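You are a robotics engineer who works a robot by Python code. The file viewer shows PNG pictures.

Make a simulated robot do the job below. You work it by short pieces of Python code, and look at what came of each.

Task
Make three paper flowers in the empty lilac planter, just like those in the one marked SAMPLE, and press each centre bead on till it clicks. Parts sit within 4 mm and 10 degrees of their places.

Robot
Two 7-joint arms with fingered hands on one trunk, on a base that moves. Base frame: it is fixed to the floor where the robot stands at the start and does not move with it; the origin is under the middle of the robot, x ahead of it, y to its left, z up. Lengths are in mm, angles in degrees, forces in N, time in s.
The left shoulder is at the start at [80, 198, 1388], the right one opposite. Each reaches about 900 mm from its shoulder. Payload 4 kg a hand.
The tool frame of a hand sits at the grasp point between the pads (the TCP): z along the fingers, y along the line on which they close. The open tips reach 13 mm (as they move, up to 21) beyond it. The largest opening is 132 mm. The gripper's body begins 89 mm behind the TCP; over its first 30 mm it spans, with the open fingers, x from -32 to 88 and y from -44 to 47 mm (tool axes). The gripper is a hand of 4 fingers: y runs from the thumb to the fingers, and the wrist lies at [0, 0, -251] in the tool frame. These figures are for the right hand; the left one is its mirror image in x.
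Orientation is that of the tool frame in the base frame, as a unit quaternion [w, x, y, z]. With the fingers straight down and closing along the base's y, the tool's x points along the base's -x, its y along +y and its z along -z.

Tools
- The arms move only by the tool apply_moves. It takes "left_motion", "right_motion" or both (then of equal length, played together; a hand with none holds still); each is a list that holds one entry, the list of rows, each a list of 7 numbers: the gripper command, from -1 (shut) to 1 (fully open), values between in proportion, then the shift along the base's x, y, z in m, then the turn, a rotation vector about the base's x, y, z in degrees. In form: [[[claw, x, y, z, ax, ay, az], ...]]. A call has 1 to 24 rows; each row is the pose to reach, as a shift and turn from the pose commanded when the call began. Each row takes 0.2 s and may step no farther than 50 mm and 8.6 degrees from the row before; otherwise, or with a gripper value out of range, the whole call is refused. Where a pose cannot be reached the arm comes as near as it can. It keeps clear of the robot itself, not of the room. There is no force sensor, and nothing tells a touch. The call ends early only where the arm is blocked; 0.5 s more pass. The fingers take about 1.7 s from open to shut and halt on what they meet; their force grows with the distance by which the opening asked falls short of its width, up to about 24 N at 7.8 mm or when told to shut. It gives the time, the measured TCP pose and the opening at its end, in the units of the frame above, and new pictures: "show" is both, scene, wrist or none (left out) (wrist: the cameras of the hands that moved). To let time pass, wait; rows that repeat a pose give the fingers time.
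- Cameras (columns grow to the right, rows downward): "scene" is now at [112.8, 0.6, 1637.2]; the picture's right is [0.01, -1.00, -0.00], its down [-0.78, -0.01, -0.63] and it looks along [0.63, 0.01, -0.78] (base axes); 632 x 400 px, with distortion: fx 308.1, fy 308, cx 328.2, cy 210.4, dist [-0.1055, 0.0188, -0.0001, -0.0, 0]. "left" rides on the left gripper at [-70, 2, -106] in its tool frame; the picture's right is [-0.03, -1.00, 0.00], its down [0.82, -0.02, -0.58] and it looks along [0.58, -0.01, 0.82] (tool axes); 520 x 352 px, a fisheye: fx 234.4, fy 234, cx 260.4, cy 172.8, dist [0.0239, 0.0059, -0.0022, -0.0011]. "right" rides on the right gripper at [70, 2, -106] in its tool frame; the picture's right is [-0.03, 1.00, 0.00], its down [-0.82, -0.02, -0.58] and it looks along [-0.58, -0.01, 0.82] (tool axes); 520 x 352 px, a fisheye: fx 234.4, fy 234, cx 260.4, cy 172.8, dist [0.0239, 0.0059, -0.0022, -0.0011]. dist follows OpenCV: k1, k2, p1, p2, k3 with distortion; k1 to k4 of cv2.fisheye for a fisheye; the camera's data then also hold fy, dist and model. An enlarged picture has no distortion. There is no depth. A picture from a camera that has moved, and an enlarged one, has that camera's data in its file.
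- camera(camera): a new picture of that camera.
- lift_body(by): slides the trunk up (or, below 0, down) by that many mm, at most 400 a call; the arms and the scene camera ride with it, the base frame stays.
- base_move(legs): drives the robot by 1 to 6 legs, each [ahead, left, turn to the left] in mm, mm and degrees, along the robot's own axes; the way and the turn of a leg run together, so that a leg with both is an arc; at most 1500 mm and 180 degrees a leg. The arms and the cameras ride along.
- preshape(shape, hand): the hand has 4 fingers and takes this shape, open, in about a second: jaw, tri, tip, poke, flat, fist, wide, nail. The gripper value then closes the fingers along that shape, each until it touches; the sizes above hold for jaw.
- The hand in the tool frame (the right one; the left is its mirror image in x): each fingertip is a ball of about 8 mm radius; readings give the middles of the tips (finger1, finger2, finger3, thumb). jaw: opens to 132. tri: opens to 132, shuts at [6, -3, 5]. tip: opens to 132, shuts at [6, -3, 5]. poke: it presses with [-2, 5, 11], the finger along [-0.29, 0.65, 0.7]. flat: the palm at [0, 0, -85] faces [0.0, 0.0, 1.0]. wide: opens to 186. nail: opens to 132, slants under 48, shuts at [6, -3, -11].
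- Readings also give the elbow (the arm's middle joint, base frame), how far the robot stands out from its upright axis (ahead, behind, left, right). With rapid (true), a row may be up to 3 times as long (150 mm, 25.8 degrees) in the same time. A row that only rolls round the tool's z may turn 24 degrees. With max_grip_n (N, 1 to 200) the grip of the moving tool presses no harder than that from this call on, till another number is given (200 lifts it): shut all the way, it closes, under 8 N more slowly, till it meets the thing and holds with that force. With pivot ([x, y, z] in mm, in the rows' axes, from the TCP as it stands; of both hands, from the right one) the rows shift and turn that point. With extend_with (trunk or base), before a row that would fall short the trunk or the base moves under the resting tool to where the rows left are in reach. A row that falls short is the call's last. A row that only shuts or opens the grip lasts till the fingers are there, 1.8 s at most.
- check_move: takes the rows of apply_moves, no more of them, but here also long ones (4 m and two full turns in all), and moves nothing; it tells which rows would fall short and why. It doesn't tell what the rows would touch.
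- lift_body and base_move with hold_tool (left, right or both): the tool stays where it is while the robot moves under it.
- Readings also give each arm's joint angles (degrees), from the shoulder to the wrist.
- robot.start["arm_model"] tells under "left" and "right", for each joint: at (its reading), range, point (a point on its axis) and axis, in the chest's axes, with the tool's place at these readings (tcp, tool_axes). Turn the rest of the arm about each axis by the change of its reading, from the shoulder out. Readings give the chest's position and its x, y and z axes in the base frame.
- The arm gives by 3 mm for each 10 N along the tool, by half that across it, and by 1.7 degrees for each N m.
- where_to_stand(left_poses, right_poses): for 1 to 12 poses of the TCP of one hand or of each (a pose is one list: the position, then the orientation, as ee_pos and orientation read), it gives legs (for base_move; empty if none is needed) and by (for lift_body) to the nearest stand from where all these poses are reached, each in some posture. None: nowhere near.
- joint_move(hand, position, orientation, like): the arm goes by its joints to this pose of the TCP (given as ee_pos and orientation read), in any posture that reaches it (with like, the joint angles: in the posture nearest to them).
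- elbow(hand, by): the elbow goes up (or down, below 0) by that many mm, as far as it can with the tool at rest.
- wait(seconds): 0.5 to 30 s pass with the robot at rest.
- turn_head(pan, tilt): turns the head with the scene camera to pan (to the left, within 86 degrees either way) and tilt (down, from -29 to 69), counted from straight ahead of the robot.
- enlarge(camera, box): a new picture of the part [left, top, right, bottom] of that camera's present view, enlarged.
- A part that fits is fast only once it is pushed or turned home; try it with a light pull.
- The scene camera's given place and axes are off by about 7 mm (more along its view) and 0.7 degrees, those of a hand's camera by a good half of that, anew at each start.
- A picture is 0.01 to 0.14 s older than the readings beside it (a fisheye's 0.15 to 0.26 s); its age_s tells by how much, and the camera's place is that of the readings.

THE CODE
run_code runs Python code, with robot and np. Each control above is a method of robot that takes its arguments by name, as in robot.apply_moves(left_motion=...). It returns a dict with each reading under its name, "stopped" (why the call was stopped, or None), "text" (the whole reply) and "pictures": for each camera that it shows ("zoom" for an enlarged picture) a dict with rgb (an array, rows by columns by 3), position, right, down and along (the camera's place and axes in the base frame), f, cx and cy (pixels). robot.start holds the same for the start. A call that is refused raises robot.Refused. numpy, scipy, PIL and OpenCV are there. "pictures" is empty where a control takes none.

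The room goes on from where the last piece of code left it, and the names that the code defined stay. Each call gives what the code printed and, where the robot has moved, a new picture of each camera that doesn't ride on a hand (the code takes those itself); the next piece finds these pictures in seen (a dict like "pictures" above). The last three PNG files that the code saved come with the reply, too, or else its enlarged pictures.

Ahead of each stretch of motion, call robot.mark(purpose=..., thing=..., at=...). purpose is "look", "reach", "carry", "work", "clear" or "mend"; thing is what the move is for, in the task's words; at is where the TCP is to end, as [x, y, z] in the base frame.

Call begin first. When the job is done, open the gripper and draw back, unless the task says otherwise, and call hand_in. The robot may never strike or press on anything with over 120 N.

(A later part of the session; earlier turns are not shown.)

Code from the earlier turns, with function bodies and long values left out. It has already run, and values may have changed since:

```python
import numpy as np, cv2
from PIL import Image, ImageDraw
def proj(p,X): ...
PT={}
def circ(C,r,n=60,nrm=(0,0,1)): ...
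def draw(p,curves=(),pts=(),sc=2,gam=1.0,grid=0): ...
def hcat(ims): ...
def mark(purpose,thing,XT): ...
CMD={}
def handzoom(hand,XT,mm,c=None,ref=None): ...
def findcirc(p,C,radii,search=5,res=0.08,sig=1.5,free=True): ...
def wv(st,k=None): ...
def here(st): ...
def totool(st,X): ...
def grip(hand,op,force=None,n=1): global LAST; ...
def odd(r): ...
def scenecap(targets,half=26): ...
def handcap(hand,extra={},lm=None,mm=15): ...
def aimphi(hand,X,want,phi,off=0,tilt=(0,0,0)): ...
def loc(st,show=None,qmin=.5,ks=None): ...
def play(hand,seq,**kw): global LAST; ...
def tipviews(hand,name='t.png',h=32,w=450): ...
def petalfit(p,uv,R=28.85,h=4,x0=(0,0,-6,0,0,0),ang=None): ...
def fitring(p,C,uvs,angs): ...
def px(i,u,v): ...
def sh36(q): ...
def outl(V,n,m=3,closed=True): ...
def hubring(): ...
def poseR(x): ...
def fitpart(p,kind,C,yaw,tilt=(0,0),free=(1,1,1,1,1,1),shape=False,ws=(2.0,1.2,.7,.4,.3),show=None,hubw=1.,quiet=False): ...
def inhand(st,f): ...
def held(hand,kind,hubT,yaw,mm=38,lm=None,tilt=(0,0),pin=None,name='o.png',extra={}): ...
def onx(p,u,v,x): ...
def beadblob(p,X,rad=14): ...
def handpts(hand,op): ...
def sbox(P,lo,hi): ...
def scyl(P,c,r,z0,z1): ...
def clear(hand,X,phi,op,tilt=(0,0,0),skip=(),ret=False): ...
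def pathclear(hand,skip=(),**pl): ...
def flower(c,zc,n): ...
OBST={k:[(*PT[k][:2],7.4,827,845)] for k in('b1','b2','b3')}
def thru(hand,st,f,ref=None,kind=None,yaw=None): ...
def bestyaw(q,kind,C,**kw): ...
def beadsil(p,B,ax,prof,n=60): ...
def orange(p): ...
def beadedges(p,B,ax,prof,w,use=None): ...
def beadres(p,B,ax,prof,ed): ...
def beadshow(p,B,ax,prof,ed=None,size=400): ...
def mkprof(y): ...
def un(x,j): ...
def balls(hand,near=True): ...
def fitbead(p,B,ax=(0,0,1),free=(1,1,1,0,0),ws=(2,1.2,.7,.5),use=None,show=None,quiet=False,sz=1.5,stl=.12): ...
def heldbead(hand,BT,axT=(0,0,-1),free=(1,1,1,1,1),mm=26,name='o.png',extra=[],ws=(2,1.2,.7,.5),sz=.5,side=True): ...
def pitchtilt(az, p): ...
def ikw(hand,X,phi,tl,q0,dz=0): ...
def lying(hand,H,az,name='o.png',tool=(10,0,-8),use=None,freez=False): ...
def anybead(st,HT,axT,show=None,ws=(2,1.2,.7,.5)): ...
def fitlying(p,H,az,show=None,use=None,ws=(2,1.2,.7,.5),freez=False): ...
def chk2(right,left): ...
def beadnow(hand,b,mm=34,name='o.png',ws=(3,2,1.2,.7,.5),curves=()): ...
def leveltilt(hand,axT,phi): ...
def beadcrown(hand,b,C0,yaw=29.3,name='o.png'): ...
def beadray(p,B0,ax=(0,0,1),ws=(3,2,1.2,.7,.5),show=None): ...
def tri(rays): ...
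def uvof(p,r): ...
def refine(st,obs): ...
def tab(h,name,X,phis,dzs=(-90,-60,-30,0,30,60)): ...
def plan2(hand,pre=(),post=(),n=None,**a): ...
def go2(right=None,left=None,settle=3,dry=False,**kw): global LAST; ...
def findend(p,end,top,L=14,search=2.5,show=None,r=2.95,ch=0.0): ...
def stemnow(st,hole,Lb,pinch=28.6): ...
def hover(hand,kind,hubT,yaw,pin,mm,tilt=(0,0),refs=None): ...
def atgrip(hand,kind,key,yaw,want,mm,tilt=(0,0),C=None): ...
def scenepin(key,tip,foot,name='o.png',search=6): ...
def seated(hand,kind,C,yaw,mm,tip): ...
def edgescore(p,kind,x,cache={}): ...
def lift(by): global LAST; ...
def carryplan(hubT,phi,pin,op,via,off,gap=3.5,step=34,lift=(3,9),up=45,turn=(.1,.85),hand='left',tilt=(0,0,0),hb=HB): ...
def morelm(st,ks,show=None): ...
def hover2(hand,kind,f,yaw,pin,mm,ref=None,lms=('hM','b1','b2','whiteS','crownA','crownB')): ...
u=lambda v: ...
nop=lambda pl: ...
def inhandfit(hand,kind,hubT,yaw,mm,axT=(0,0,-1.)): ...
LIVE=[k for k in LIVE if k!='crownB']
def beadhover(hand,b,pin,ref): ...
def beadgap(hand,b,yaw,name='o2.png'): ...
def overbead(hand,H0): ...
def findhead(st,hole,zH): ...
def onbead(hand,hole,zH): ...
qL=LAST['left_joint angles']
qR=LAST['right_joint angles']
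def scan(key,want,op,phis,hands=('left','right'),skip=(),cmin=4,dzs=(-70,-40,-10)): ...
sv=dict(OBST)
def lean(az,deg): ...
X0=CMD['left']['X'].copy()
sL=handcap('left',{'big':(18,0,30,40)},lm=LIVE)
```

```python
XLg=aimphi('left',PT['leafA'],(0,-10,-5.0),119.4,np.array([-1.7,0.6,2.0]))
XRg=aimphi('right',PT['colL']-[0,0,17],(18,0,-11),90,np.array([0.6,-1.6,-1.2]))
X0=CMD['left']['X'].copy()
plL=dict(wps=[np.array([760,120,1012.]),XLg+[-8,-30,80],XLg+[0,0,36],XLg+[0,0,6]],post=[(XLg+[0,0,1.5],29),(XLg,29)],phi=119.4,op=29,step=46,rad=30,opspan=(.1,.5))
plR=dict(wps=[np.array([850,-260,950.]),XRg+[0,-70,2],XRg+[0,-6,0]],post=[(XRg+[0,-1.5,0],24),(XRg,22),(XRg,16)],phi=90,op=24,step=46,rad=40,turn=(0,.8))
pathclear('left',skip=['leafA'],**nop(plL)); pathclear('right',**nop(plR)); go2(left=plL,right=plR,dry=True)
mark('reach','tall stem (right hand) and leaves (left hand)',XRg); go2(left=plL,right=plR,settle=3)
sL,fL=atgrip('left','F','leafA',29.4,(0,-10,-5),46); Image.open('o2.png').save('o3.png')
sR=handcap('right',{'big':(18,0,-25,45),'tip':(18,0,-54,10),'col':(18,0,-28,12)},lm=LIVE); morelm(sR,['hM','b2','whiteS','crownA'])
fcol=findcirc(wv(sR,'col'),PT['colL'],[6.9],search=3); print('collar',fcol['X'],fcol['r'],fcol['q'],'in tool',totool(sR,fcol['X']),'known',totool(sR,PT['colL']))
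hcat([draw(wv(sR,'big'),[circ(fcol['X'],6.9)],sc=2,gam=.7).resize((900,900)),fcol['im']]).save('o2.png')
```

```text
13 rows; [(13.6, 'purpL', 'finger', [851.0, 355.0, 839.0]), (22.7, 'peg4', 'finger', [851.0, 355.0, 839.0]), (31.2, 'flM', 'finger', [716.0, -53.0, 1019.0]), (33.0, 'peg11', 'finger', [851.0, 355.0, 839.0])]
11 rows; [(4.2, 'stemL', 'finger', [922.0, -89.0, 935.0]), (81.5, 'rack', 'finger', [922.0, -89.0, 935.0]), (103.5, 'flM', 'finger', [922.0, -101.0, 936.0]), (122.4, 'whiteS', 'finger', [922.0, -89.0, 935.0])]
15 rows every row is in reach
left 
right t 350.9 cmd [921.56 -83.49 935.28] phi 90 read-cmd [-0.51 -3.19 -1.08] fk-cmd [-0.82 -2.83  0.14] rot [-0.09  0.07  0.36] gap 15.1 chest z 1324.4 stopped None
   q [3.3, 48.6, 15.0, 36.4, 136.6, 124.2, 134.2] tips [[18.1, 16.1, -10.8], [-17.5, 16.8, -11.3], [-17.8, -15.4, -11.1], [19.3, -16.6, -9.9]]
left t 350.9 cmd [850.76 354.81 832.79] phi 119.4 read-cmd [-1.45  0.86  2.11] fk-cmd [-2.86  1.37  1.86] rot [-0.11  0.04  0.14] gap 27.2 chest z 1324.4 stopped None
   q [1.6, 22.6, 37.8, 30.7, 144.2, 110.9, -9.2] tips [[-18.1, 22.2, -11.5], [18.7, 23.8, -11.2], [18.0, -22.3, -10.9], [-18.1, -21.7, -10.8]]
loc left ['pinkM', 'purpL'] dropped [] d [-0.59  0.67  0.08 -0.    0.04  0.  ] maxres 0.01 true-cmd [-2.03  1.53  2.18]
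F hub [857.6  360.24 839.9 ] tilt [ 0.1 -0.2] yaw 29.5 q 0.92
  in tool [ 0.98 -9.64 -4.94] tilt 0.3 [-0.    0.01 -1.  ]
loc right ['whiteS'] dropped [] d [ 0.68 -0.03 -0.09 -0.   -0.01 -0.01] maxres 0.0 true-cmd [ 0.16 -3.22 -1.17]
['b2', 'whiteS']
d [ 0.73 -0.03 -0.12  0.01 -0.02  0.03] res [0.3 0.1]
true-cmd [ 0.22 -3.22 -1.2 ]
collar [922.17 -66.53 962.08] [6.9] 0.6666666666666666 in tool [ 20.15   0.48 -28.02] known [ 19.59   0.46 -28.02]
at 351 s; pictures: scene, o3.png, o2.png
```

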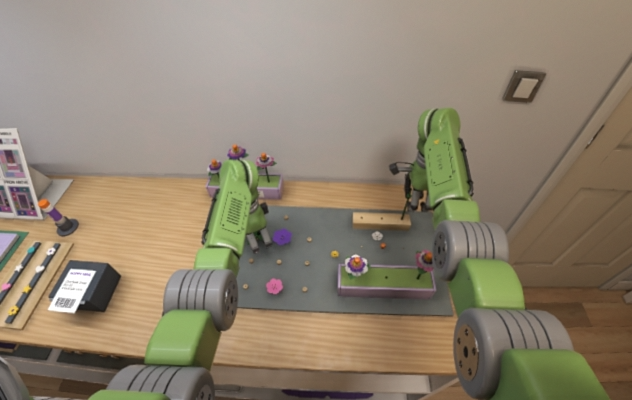

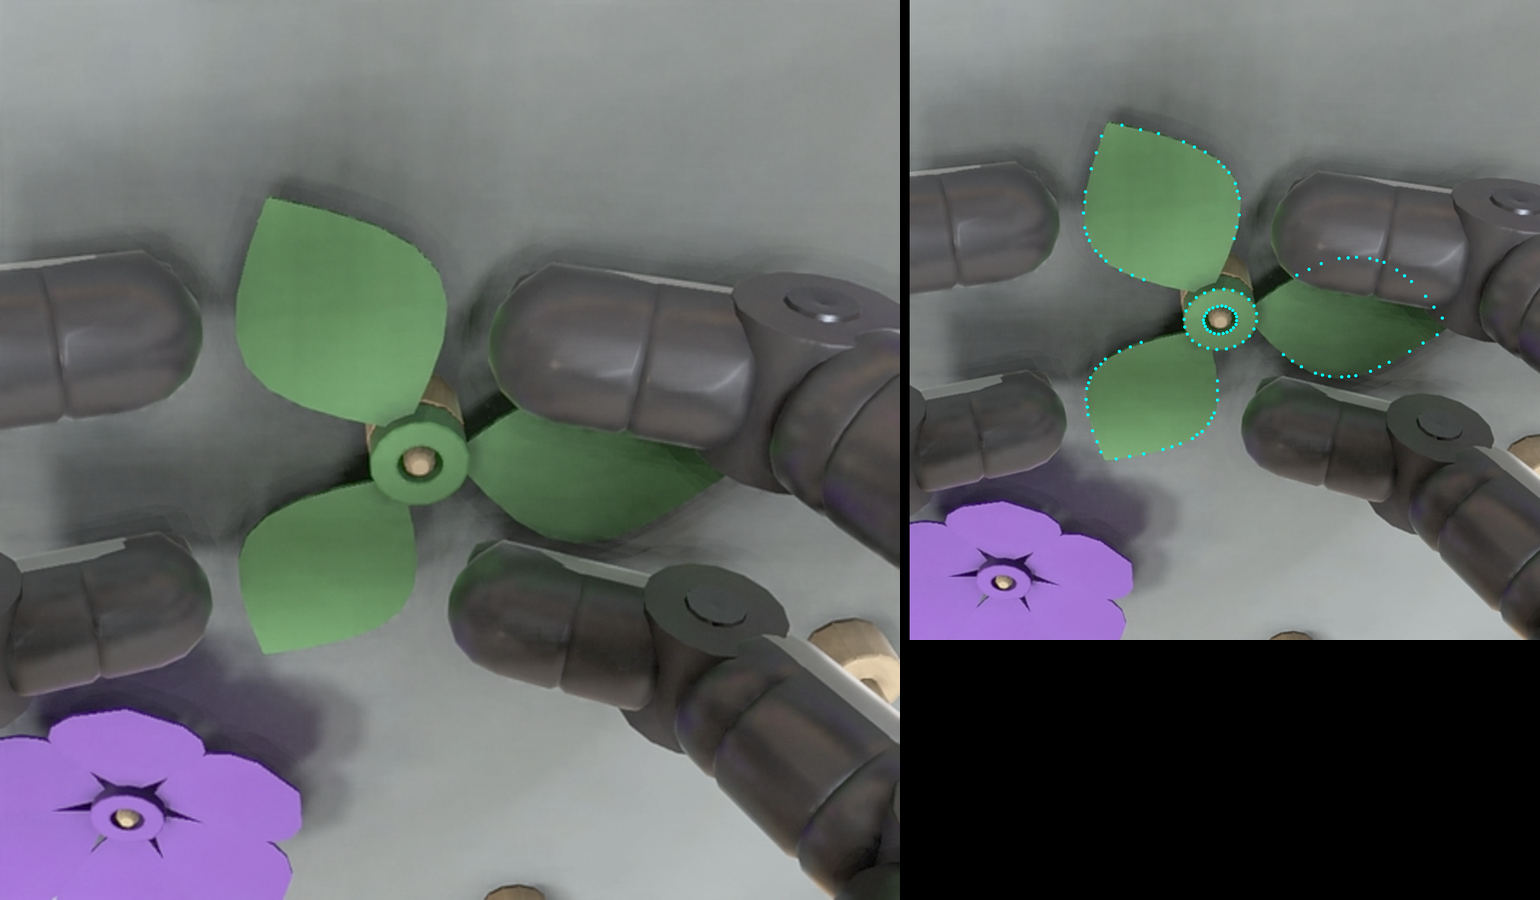

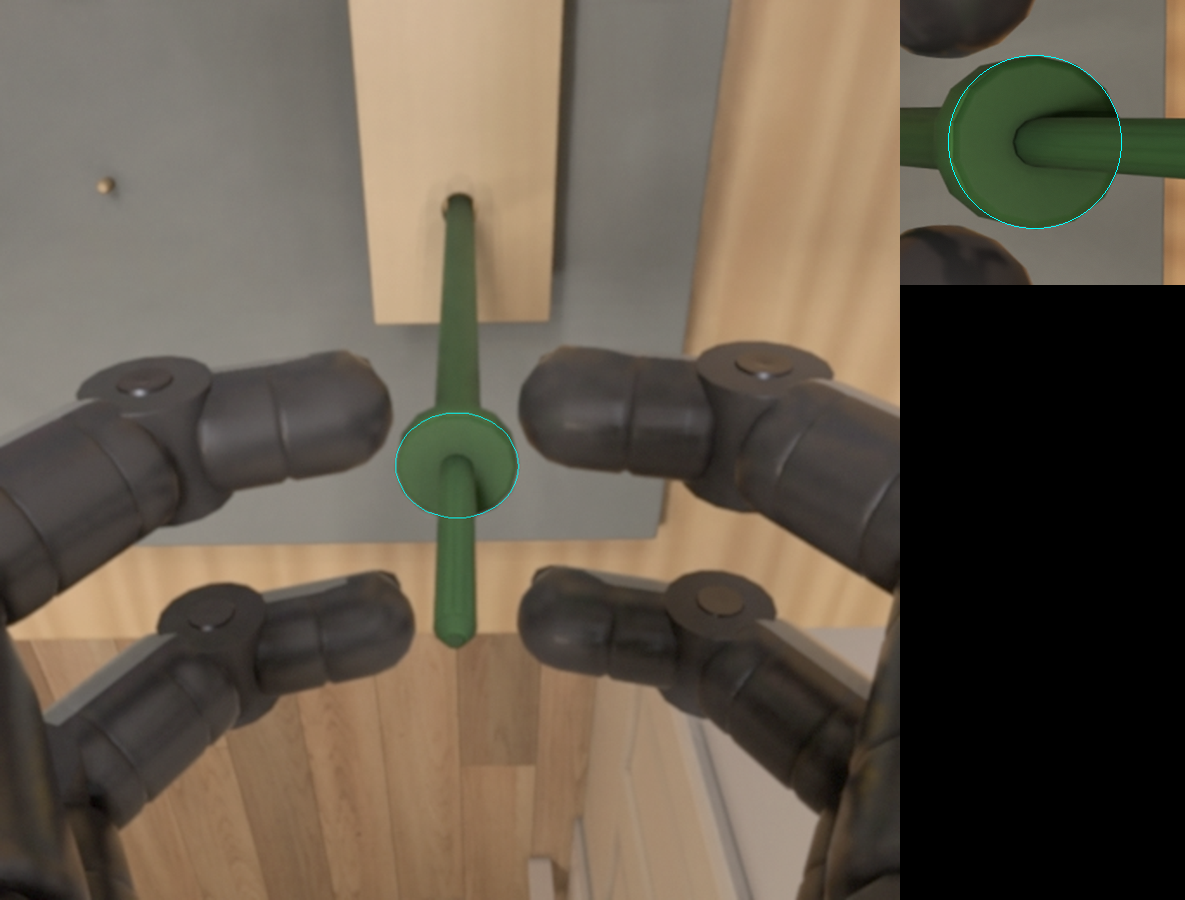

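```python
mark('reach','leaves',CMD['left']['X']); grip('left',11,3)
X1=CMD['right']['X']+[.3,1.7,0]; mark('reach','tall stem',X1); play('right',[(X1,90,11)]*3)
sR=handcap('right',{'big':(18,0,-25,45),'col':(18,0,-28,12)},lm=LIVE); morelm(sR,['hM','b2','whiteS','crownA'])
fcol=findcirc(wv(sR,'col'),PT['colL'],[6.9],search=3); print('collar',fcol['X'],fcol['r'],fcol['q'],'in tool',totool(sR,fcol['X']),'known',totool(sR,PT['colL']))
sL,fL=atgrip('left','F','leafA',29.4,(0,-10,-5),46)
```

```text
left t 352.0 cmd [850.76 354.81 832.79] phi 119.4 read-cmd [-1.9   0.63  2.31] fk-cmd [-2.46  1.53  3.18] rot [-0.15 -0.06  0.14] gap 14.9 chest z 1324.4 stopped None
   q [1.6, 22.5, 38.0, 30.8, 144.1, 111.0, -9.2] tips [[-18.4, 14.5, -11.7], [17.1, 14.7, -11.0], [17.8, -15.3, -11.0], [-17.9, -15.7, -11.6]]
right t 353.0 cmd [921.86 -81.79 935.28] phi 90 read-cmd [ 0.67 -1.75 -0.28] fk-cmd [-2.03 -2.44 -0.23] rot [-0.09  0.07  0.36] gap 10.8 chest z 1324.4 stopped None
   q [3.1, 48.3, 15.2, 36.6, 136.5, 124.4, 134.3] tips [[18.1, 13.6, -11.2], [-18.3, 12.5, -10.3], [-18.7, -12.3, -10.9], [18.1, -13.0, -11.2]]
loc right ['hM', 'whiteS'] dropped [] d [-1.15 -1.38 -0.08 -0.02  0.01  0.03] maxres 0.01 true-cmd [-0.48 -3.13 -0.35]
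['b2', 'whiteS']
d [-1.18 -1.31 -0.54 -0.02  0.01  0.07] res [0.3 0.2]
true-cmd [-0.52 -3.06 -0.82]
collar [922.38 -66.73 962.08] [6.91] 0.625 in tool [ 18.07   1.11 -27.64] known [ 17.71   0.89 -27.64]
loc left ['pinkM', 'purpL'] dropped [] d [-0.27 -0.28  0.19 -0.    0.05  0.03] maxres 0.01 true-cmd [-2.17  0.35  2.7 ]
F hub [857.37 359.96 839.99] tilt [ 2.4 -1.9] yaw 28.5 q 0.86
  in tool [  0.15 -10.01  -4.51] tilt 3.2 [ 0.02  0.05 -1.  ]
at 353 s; pictures: scene, o2.png
```

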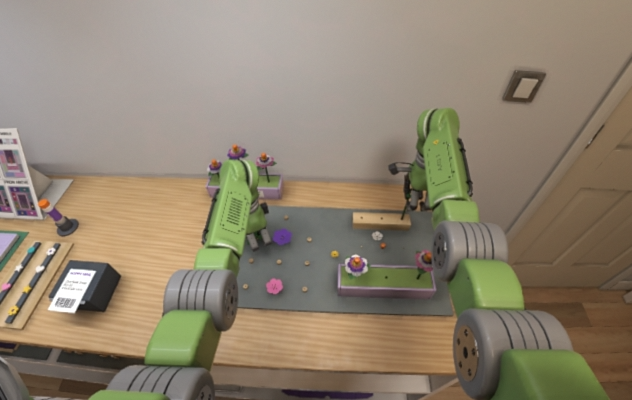

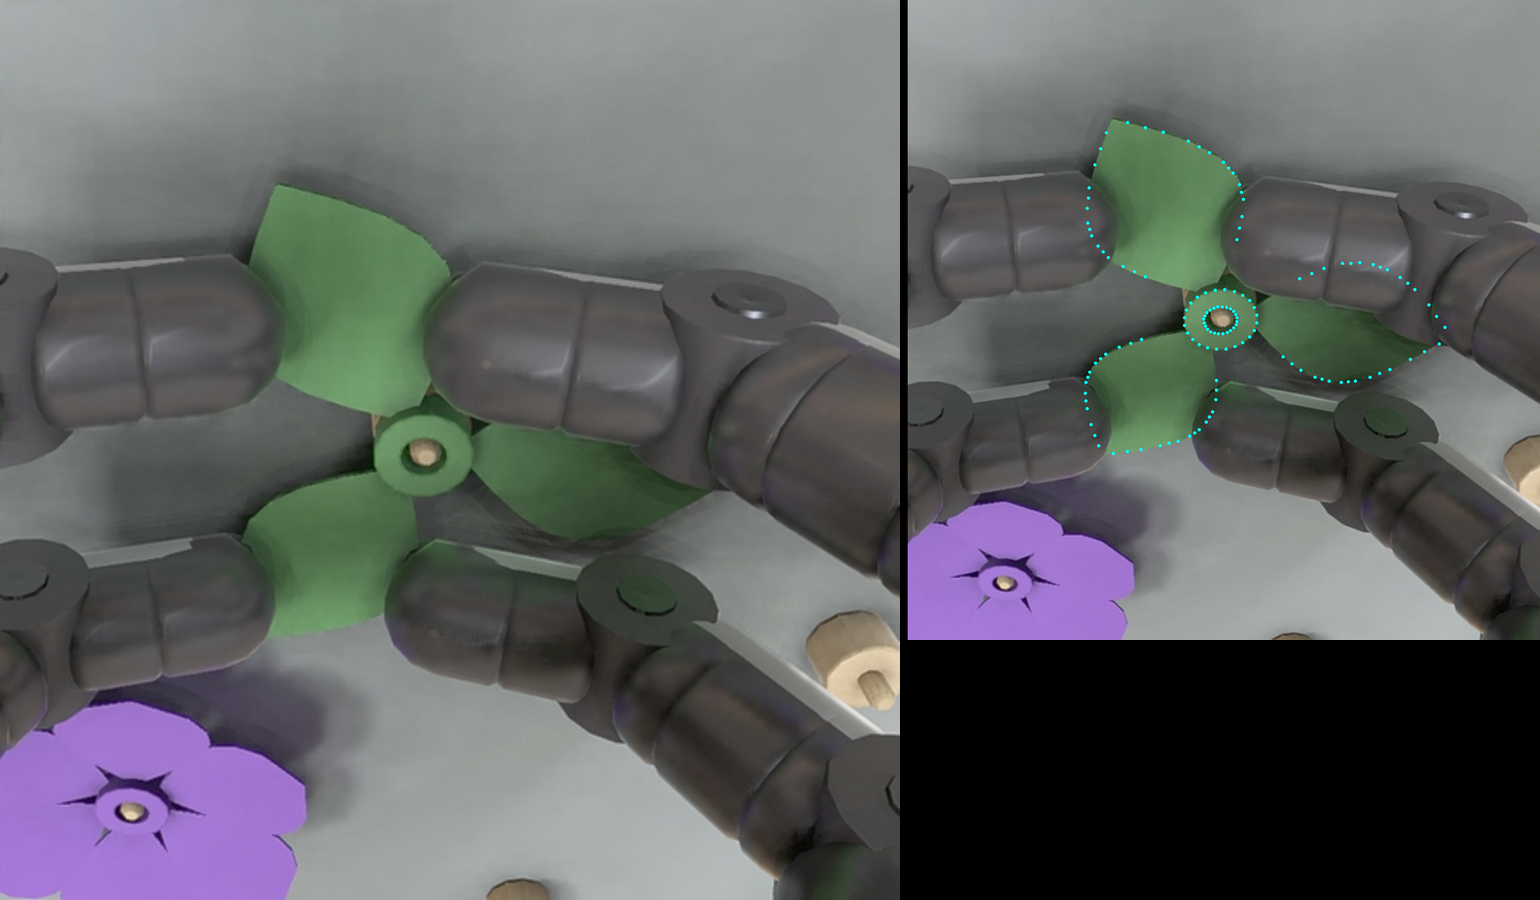

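```python
grip('right',0,5)
sR=handcap('right',{'big':(18,0,-25,45),'col':(18,0,-28,12)},lm=LIVE)
fcol=findcirc(wv(sR,'col'),PT['colL'],[6.9],search=4); cT=totool(sR,fcol['X']); print('collar in tool',cT); assert abs(cT[0]-18)<3.2
OBST.pop('stemL',None); OFFS=np.array([0.3,-2.0,-0.9])
XR0=CMD['right']['X'].copy(); XRv=aimphi('right',PT['hM']+[0,0,6],(18,0,107.4),90,OFFS); print(XRv)
plR=dict(pre=[(XR0+[0,0,d],0) for d in(6,16,28)],wps=[XR0+[0,0,64],np.array([810,-18,1003.]),np.r_[XRv[:2],1003],XRv+[0,0,1.5]],post=[(XRv,0)],step=32,rad=18)
plL=dict(wps=[CMD['left']['X']+[0,0,4]])
pathclear('right',**nop(plR)); go2(right=plR,left=plL,dry=True)
```

```text
right t 353.9 cmd [921.86 -81.79 935.28] phi 90 read-cmd [ 0.6  -1.87 -0.38] fk-cmd [-1.94 -2.41 -0.25] rot [-0.09  0.07  0.36] gap 2.9 chest z 1324.4 stopped None
   q [3.1, 48.3, 15.2, 36.6, 136.5, 124.4, 134.3] tips [[18.8, 9.1, -10.7], [-17.6, 5.8, -11.5], [-18.2, -6.2, -12.3], [19.1, -9.6, -11.9]]
loc right ['whiteS'] dropped [] d [-1.06 -1.42  0.06 -0.02  0.02  0.02] maxres 0.01 true-cmd [-0.47 -3.29 -0.32]
collar in tool [ 17.84  -0.46 -27.14]
[718.81 -16.04 991.33]
11 rows; [(33.4, 'flM', 'finger', [719.0, -16.0, 993.0]), (74.2, 'flS', 'finger', [719.0, -16.0, 993.0]), (85.5, 'rack', 'finger', [922.0, -82.0, 939.0]), (115.3, 'planter', 'finger', [719.0, -16.0, 993.0])]
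14 rows every row is in reach
left
at 354 s; pictures: scene, 2200_zoom.png, 2201_zoom.png, 2202_zoom.png
```

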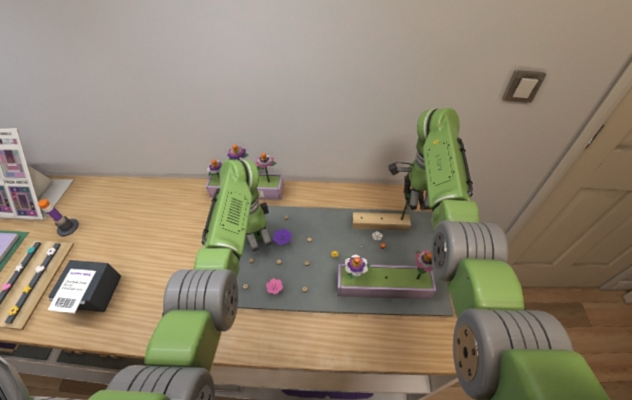

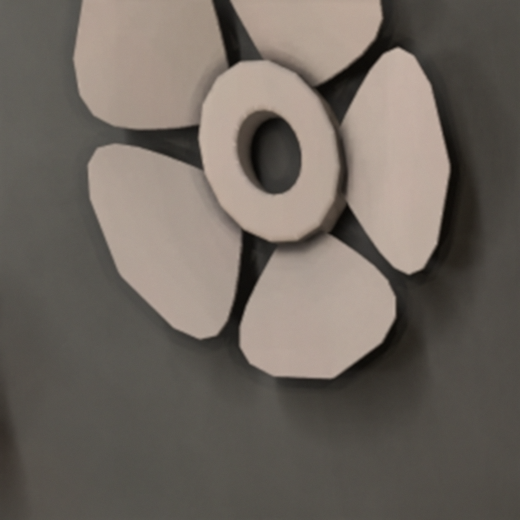

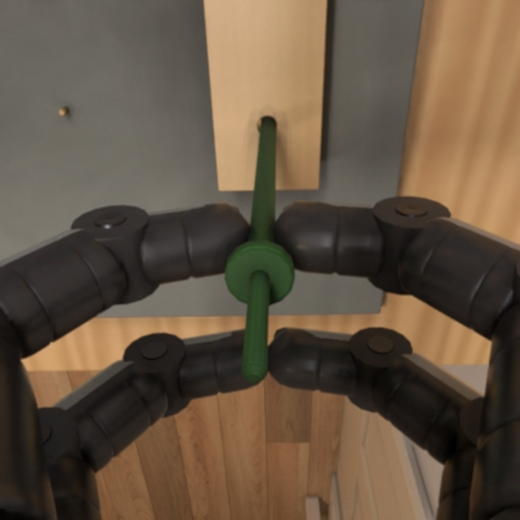

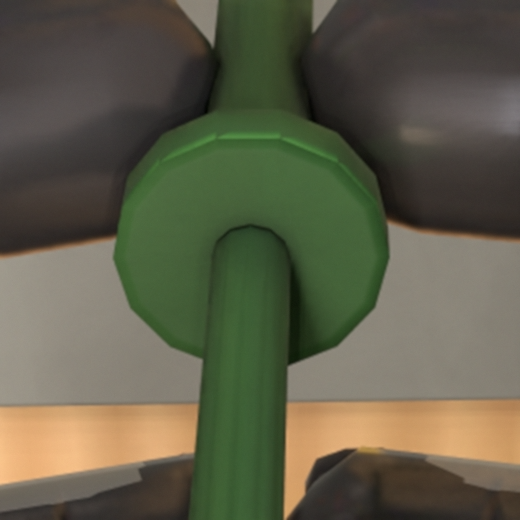

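```python
mark('carry','tall stem',XRv); go2(right=plR,left=plL,settle=4)
def stemlook(Lend,hole):
    st=handcap('right',{'end':(18,0,Lend+2,12),'col':(18,0,-28,12)},lm=LIVE); morelm(st,['hM','b2','whiteS','crownA']); P,R=here(st); E=P+R@[18,0.,Lend]
    fcol=findcirc(wv(st,'col'),P+R@[18,0,-27.4],[6.9],search=4); print('collar',fcol['X'].round(2),'in tool',totool(st,fcol['X']).round(2),'end if straight - hole',(E-PT[hole]).round(2))
    ks=[k for k in('crownA','whiteS','pinkM','purpL') if k in LIVE]; ss=scenecap({'e':PT[hole]+[0,0,4],**{k:PT[k] for k in ks}},20); ss=loc(ss,ks=ks)
    cv=[circ(PT[hole],3.42),circ(E+[0,0,1],2.95)]
    a=draw(wv(st,'end'),cv,sc=2,gam=.55); q=wv(ss,'e'); c=proj(q,PT[hole]+[0,0,3])*4; b=draw(q,cv,sc=4,gam=.6).crop((c[0]-260,c[1]-260,c[0]+260,c[1]+260))
    hcat([a.resize((900,900),Image.LANCZOS),b.resize((900,900),Image.LANCZOS)]).save('o2.png'); return st,E
sR,E=stemlook(107.6,'hM')
```

```text
right t 358.3 cmd [718.81 -16.04 991.33] phi 90 read-cmd [ 1.65 -2.5   0.07] fk-cmd [ 0.19 -3.65 -0.02] rot [-0.09  0.07  0.36] gap 2.3 chest z 1330.1 stopped None
   q [-5.3, -18.5, 83.3, 53.2, 105.7, 163.9, 111.9] tips [[18.8, 9.1, -10.7], [-18.2, 7.7, -12.6], [-18.2, -7.0, -11.5], [18.8, -10.5, -11.1]]
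left t 358.3 cmd [850.76 354.81 836.79] phi 119.4 read-cmd [0.68 1.8  1.01] fk-cmd [-1.16  1.75  1.87] rot [-0.11  0.04  0.14] gap 13.7 chest z 1330.1 stopped None
   q [1.7, 23.5, 36.3, 31.0, 144.4, 110.4, -9.1] tips [[-18.4, 14.5, -11.7], [18.0, 15.1, -9.5], [17.0, -14.2, -9.9], [-17.9, -15.7, -11.6]]
loc right ['hM', 'whiteS'] dropped [] d [-1.6  -0.96  0.31 -0.01  0.01  0.  ] maxres 0.01 true-cmd [ 0.05 -3.46  0.37]
['hM', 'b2', 'whiteS']
d [-1.59 -0.96  0.33 -0.02  0.02 -0.  ] res [0.  0.2 0.1]
true-cmd [ 0.06 -3.45  0.4 ]
collar [ 719.13   -0.87 1019.11] in tool [ 18.58   0.31 -27.4 ] end if straight - hole [-0.45 -1.6   7.08]
loc scene ['crownA', 'whiteS', 'pinkM', 'purpL'] dropped [] d [ 0.08  0.08  0.05 -0.01 -0.02  0.01] maxres 0.04
at 358 s; pictures: scene, o2.png
```

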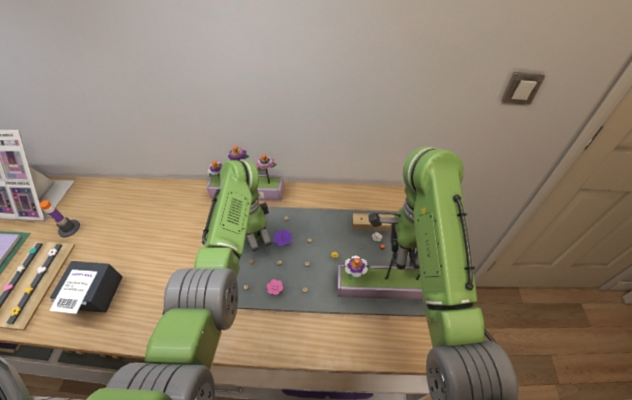

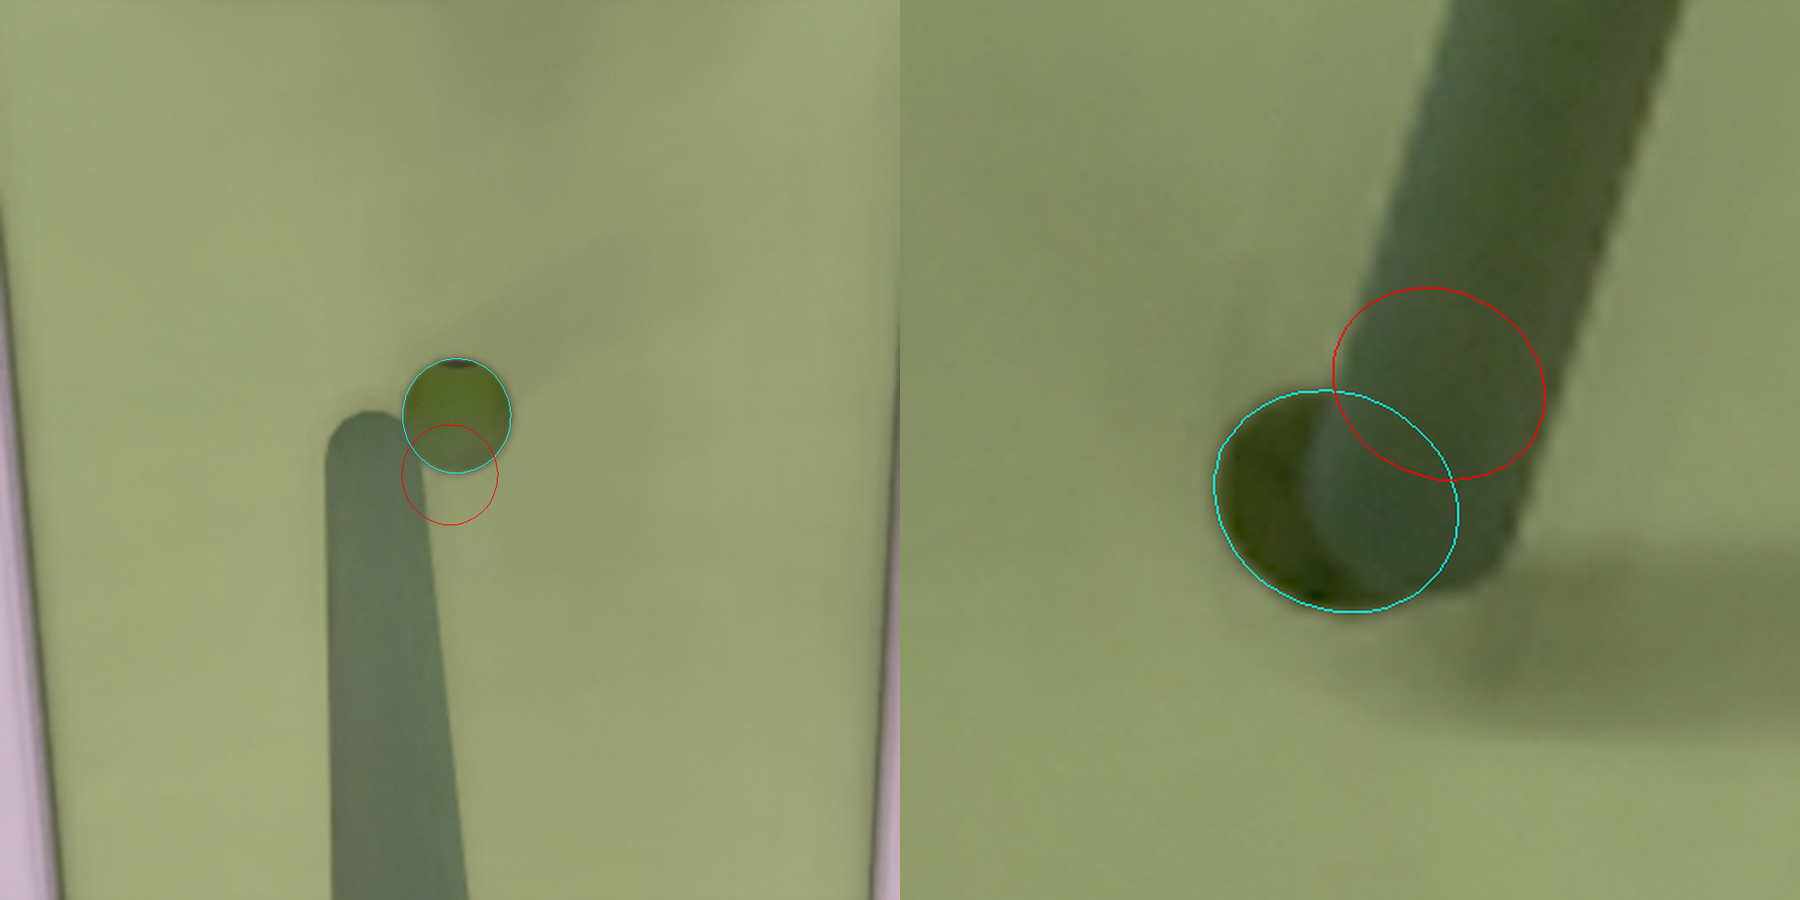

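```python
X0=CMD['right']['X'].copy()
play('right',[(X0+d,90,0) for d in([2.5,.2,-1],[5,.4,-3],[5,.4,-4.7],[5,.4,-4.7],[5,.4,-4.7])])
sR,E=stemlook(107.6,'hM')
```

```text
right t 359.4 cmd [723.81 -15.64 986.63] phi 90 read-cmd [ 0.14 -2.71  0.57] fk-cmd [-0.59 -2.81  0.11] rot [-0.09  0.07  0.36] gap 2.3 chest z 1330.1 stopped None
   q [-5.4, -16.9, 80.8, 54.0, 106.4, 163.2, 112.7] tips [[18.8, 9.1, -10.7], [-18.2, 7.7, -12.6], [-18.2, -7.0, -11.5], [18.8, -10.5, -11.1]]
loc right ['hM', 'whiteS'] dropped [] d [ 0.88 -0.36 -0.77 -0.01  0.02 -0.01] maxres 0.02 true-cmd [ 1.02 -3.07 -0.2 ]
['hM', 'b2', 'whiteS']
d [ 0.86 -0.39 -0.86 -0.01  0.01 -0.01] res [0.1 0.2 0. ]
true-cmd [ 1.   -3.1  -0.29]
collar [ 725.07   -0.08 1013.72] in tool [ 18.62   0.31 -27.4 ] end if straight - hole [ 5.52 -0.84  1.69]
loc scene ['crownA', 'whiteS', 'pinkM', 'purpL'] dropped [] d [ 0.24  0.1   0.01 -0.01 -0.01  0.01] maxres 0.04
at 359 s; pictures: scene, o2.png
```

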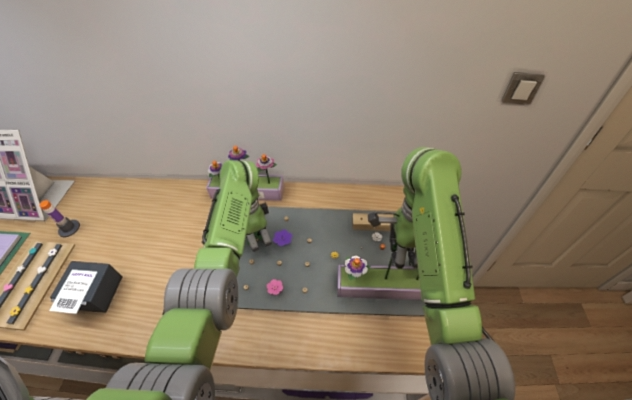

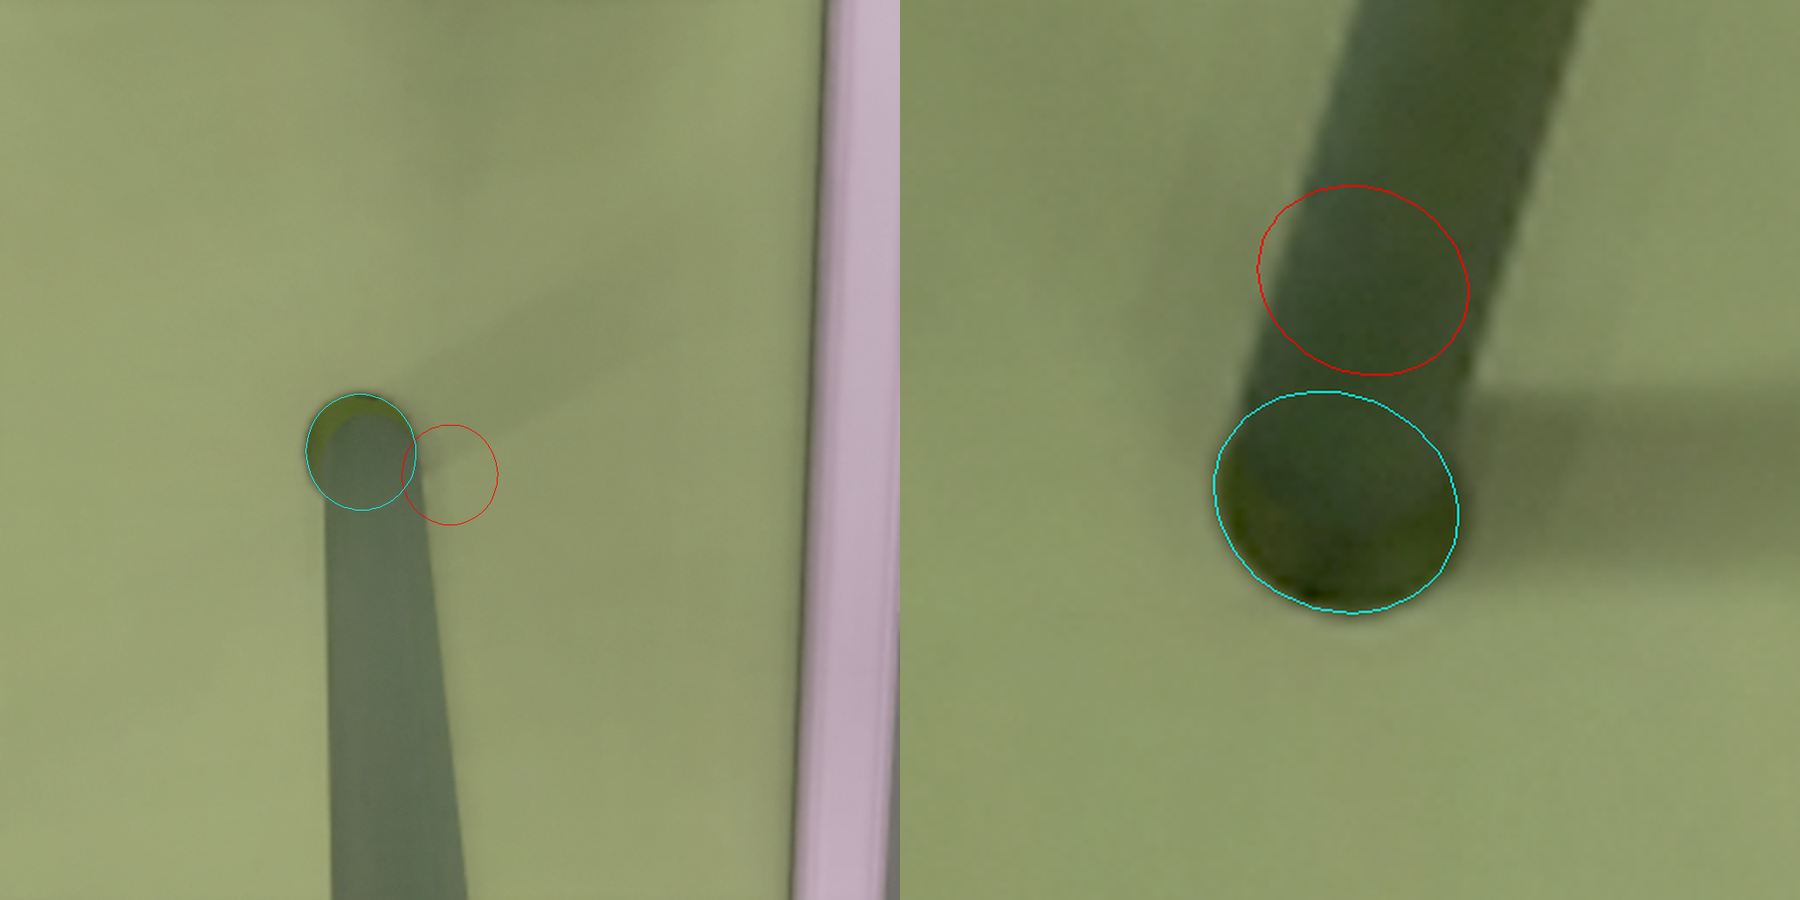

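```python
X0=CMD['right']['X'].copy()
play('right',[(X0+d,90,0) for d in([-.6,-.2,-.5],[-.6,-.2,-3],[-.7,-.2,-6.5],[-.7,-.2,-6.5])])
sR,E=stemlook(107.6,'hM')
```

```text
right t 360.3 cmd [723.11 -15.84 980.13] phi 90 read-cmd [ 2.24 -3.04  0.07] fk-cmd [-0.26 -3.4  -0.04] rot [-0.09  0.07  0.36] gap 2.3 chest z 1333.3 stopped None
   q [-5.2, -17.0, 79.2, 54.7, 109.7, 159.7, 115.8] tips [[18.8, 9.1, -10.7], [-18.2, 7.7, -12.6], [-18.2, -7.0, -11.5], [18.8, -10.5, -11.1]]
loc right ['hM', 'whiteS'] dropped [] d [-1.25 -0.42  0.57 -0.01 -0.02 -0.03] maxres 0.01 true-cmd [ 1.   -3.46  0.64]
['hM', 'b2', 'whiteS']
d [-1.24 -0.42  0.58 -0.01 -0.01 -0.03] res [0.  0.2 0.1]
true-cmd [ 1.   -3.45  0.65]
collar [ 724.35   -0.66 1008.16] in tool [ 18.6    0.29 -27.4 ] end if straight - hole [ 4.86 -1.39 -3.87]
loc scene ['crownA', 'whiteS', 'pinkM', 'purpL'] dropped [] d [ 0.13  0.05  0.04  0.   -0.02  0.  ] maxres 0.05
at 360 s; pictures: scene, o2.png
```

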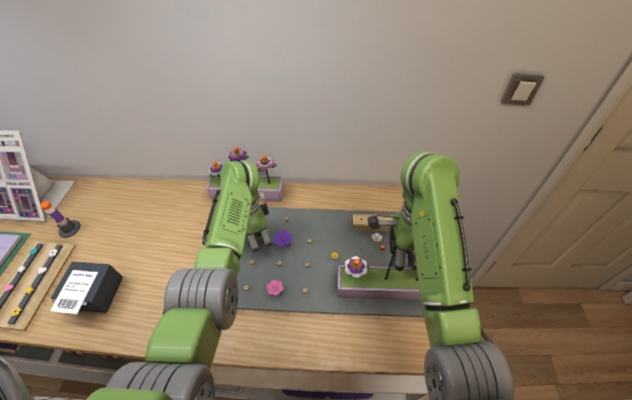

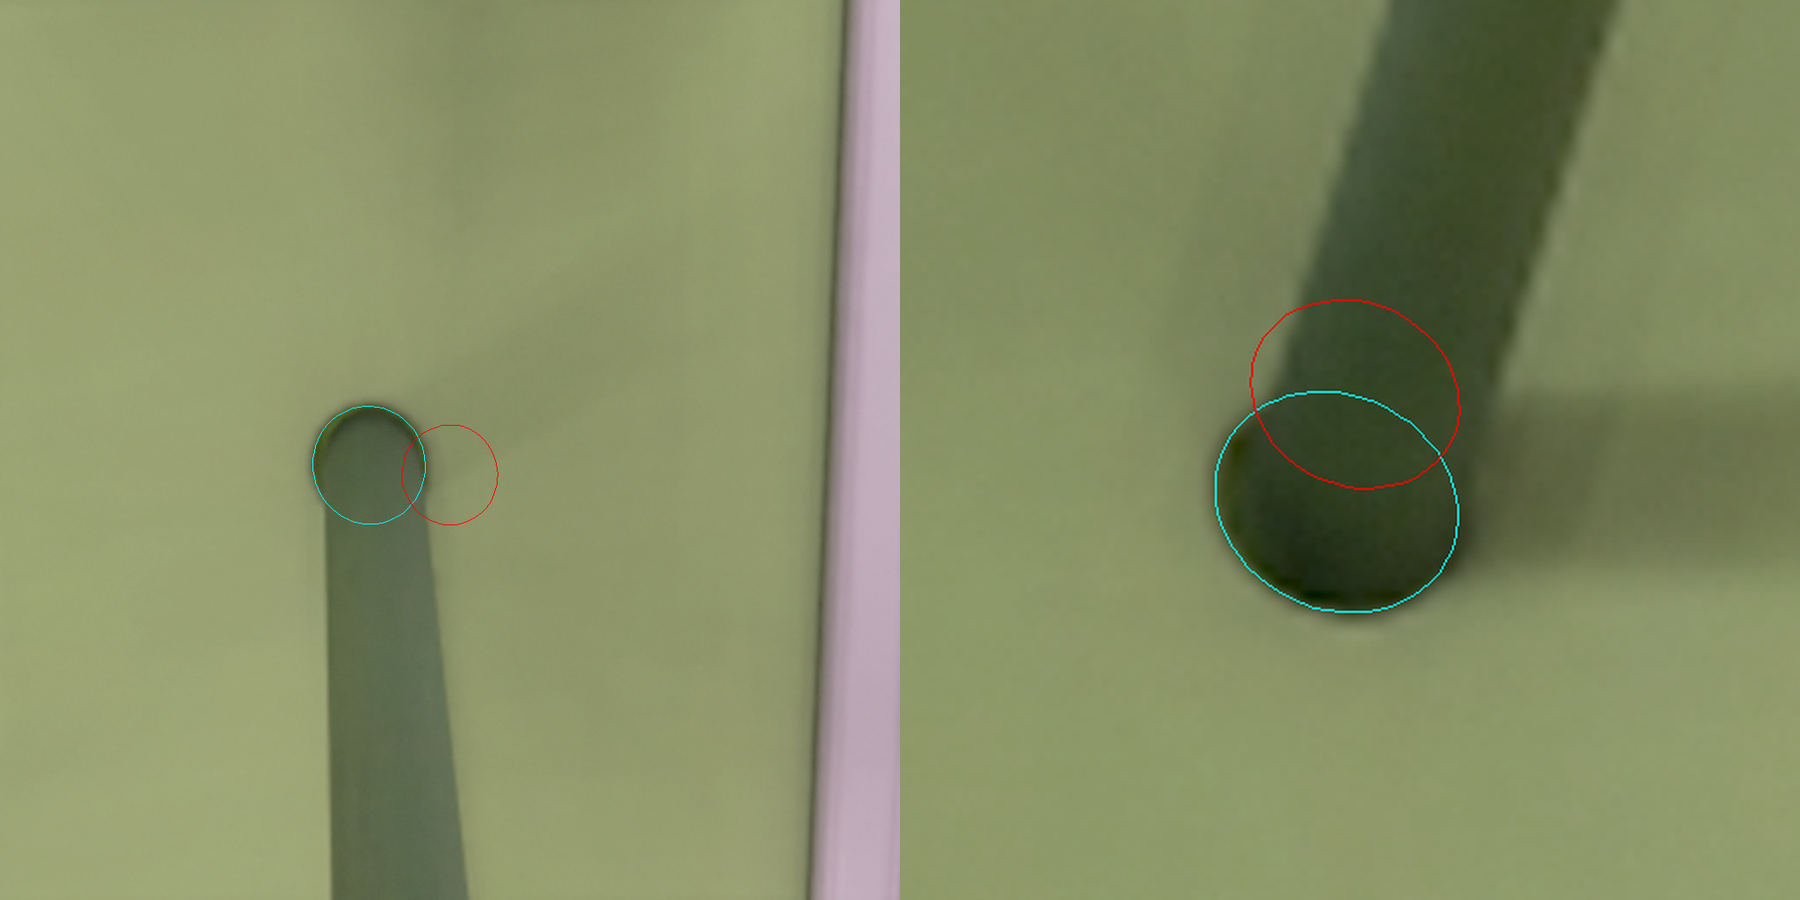

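```python
X0=CMD['right']['X'].copy(); X1=X0+[-4.0,0.3,-27.6]; tl=np.array([0,-2.2,0])
clear('right',X1+[.5,-3,0],90,24,tl)
mark('work','tall stem',X1); go2(right=dict(wps=[X0+[-3.0,.2,-11],X0+[-4,.3,-20],X1],tilt=tl,turn=(0,.6),step=7,rad=4),settle=2)
sR=handcap('right',{'big':(18,0,10,50),'end':(18,0,76,12),'col':(18,0,-28,12)},lm=LIVE); morelm(sR,['hM','b2','whiteS','crownA']); P,R=here(sR)
fcol=findcirc(wv(sR,'col'),np.r_[(P+R@[18.6,0.3,-27.4])[:2],982],[6.9],search=2); print('collar',fcol['X'],fcol['r'],fcol['q'],'in tool',totool(sR,fcol['X']))
hcat([draw(wv(sR,'end'),[circ(PT['hM'],3.42)],sc=2,gam=.55).resize((800,800)),draw(wv(sR,'col'),[circ(np.r_[PT['hM'][:2],982],6.9)],sc=2,gam=.55).resize((800,800))]).save('o2.png')
```

```text
[(4.5, 'flM', 'finger'), (50.9, 'flS', 'finger'), (71.8, 'planter', 'finger'), (138.7, 'b2', 'finger')]
right t 362.4 cmd [719.11 -15.54 952.53] phi 90 read-cmd [ 0.96 -4.15  1.47] fk-cmd [-0.76 -2.33  1.28] rot [0.13 0.09 0.2 ] gap 1.9 chest z 1334.0 stopped None
   q [-5.5, -20.7, 75.4, 60.3, 119.7, 148.0, 126.2] tips [[18.8, 7.5, -10.8], [-18.1, 6.2, -11.6], [-18.2, -7.0, -11.5], [18.8, -9.1, -11.7]]
loc right ['hM', 'whiteS'] dropped [] d [-0.09  1.23 -0.34  0.02  0.02  0.02] maxres 0.01 true-cmd [ 0.87 -2.93  1.12]
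['hM', 'b2', 'whiteS']
d [-0.12  1.19 -0.45  0.03 -0.    0.02] res [0.  0.4 0.1]
true-cmd [ 0.84 -2.97  1.02]
collar [719.23   0.21 982.  ] [6.88] 0.7361111111111112 in tool [ 18.77   0.4  -28.42]
at 362 s; pictures: scene, o2.png
```

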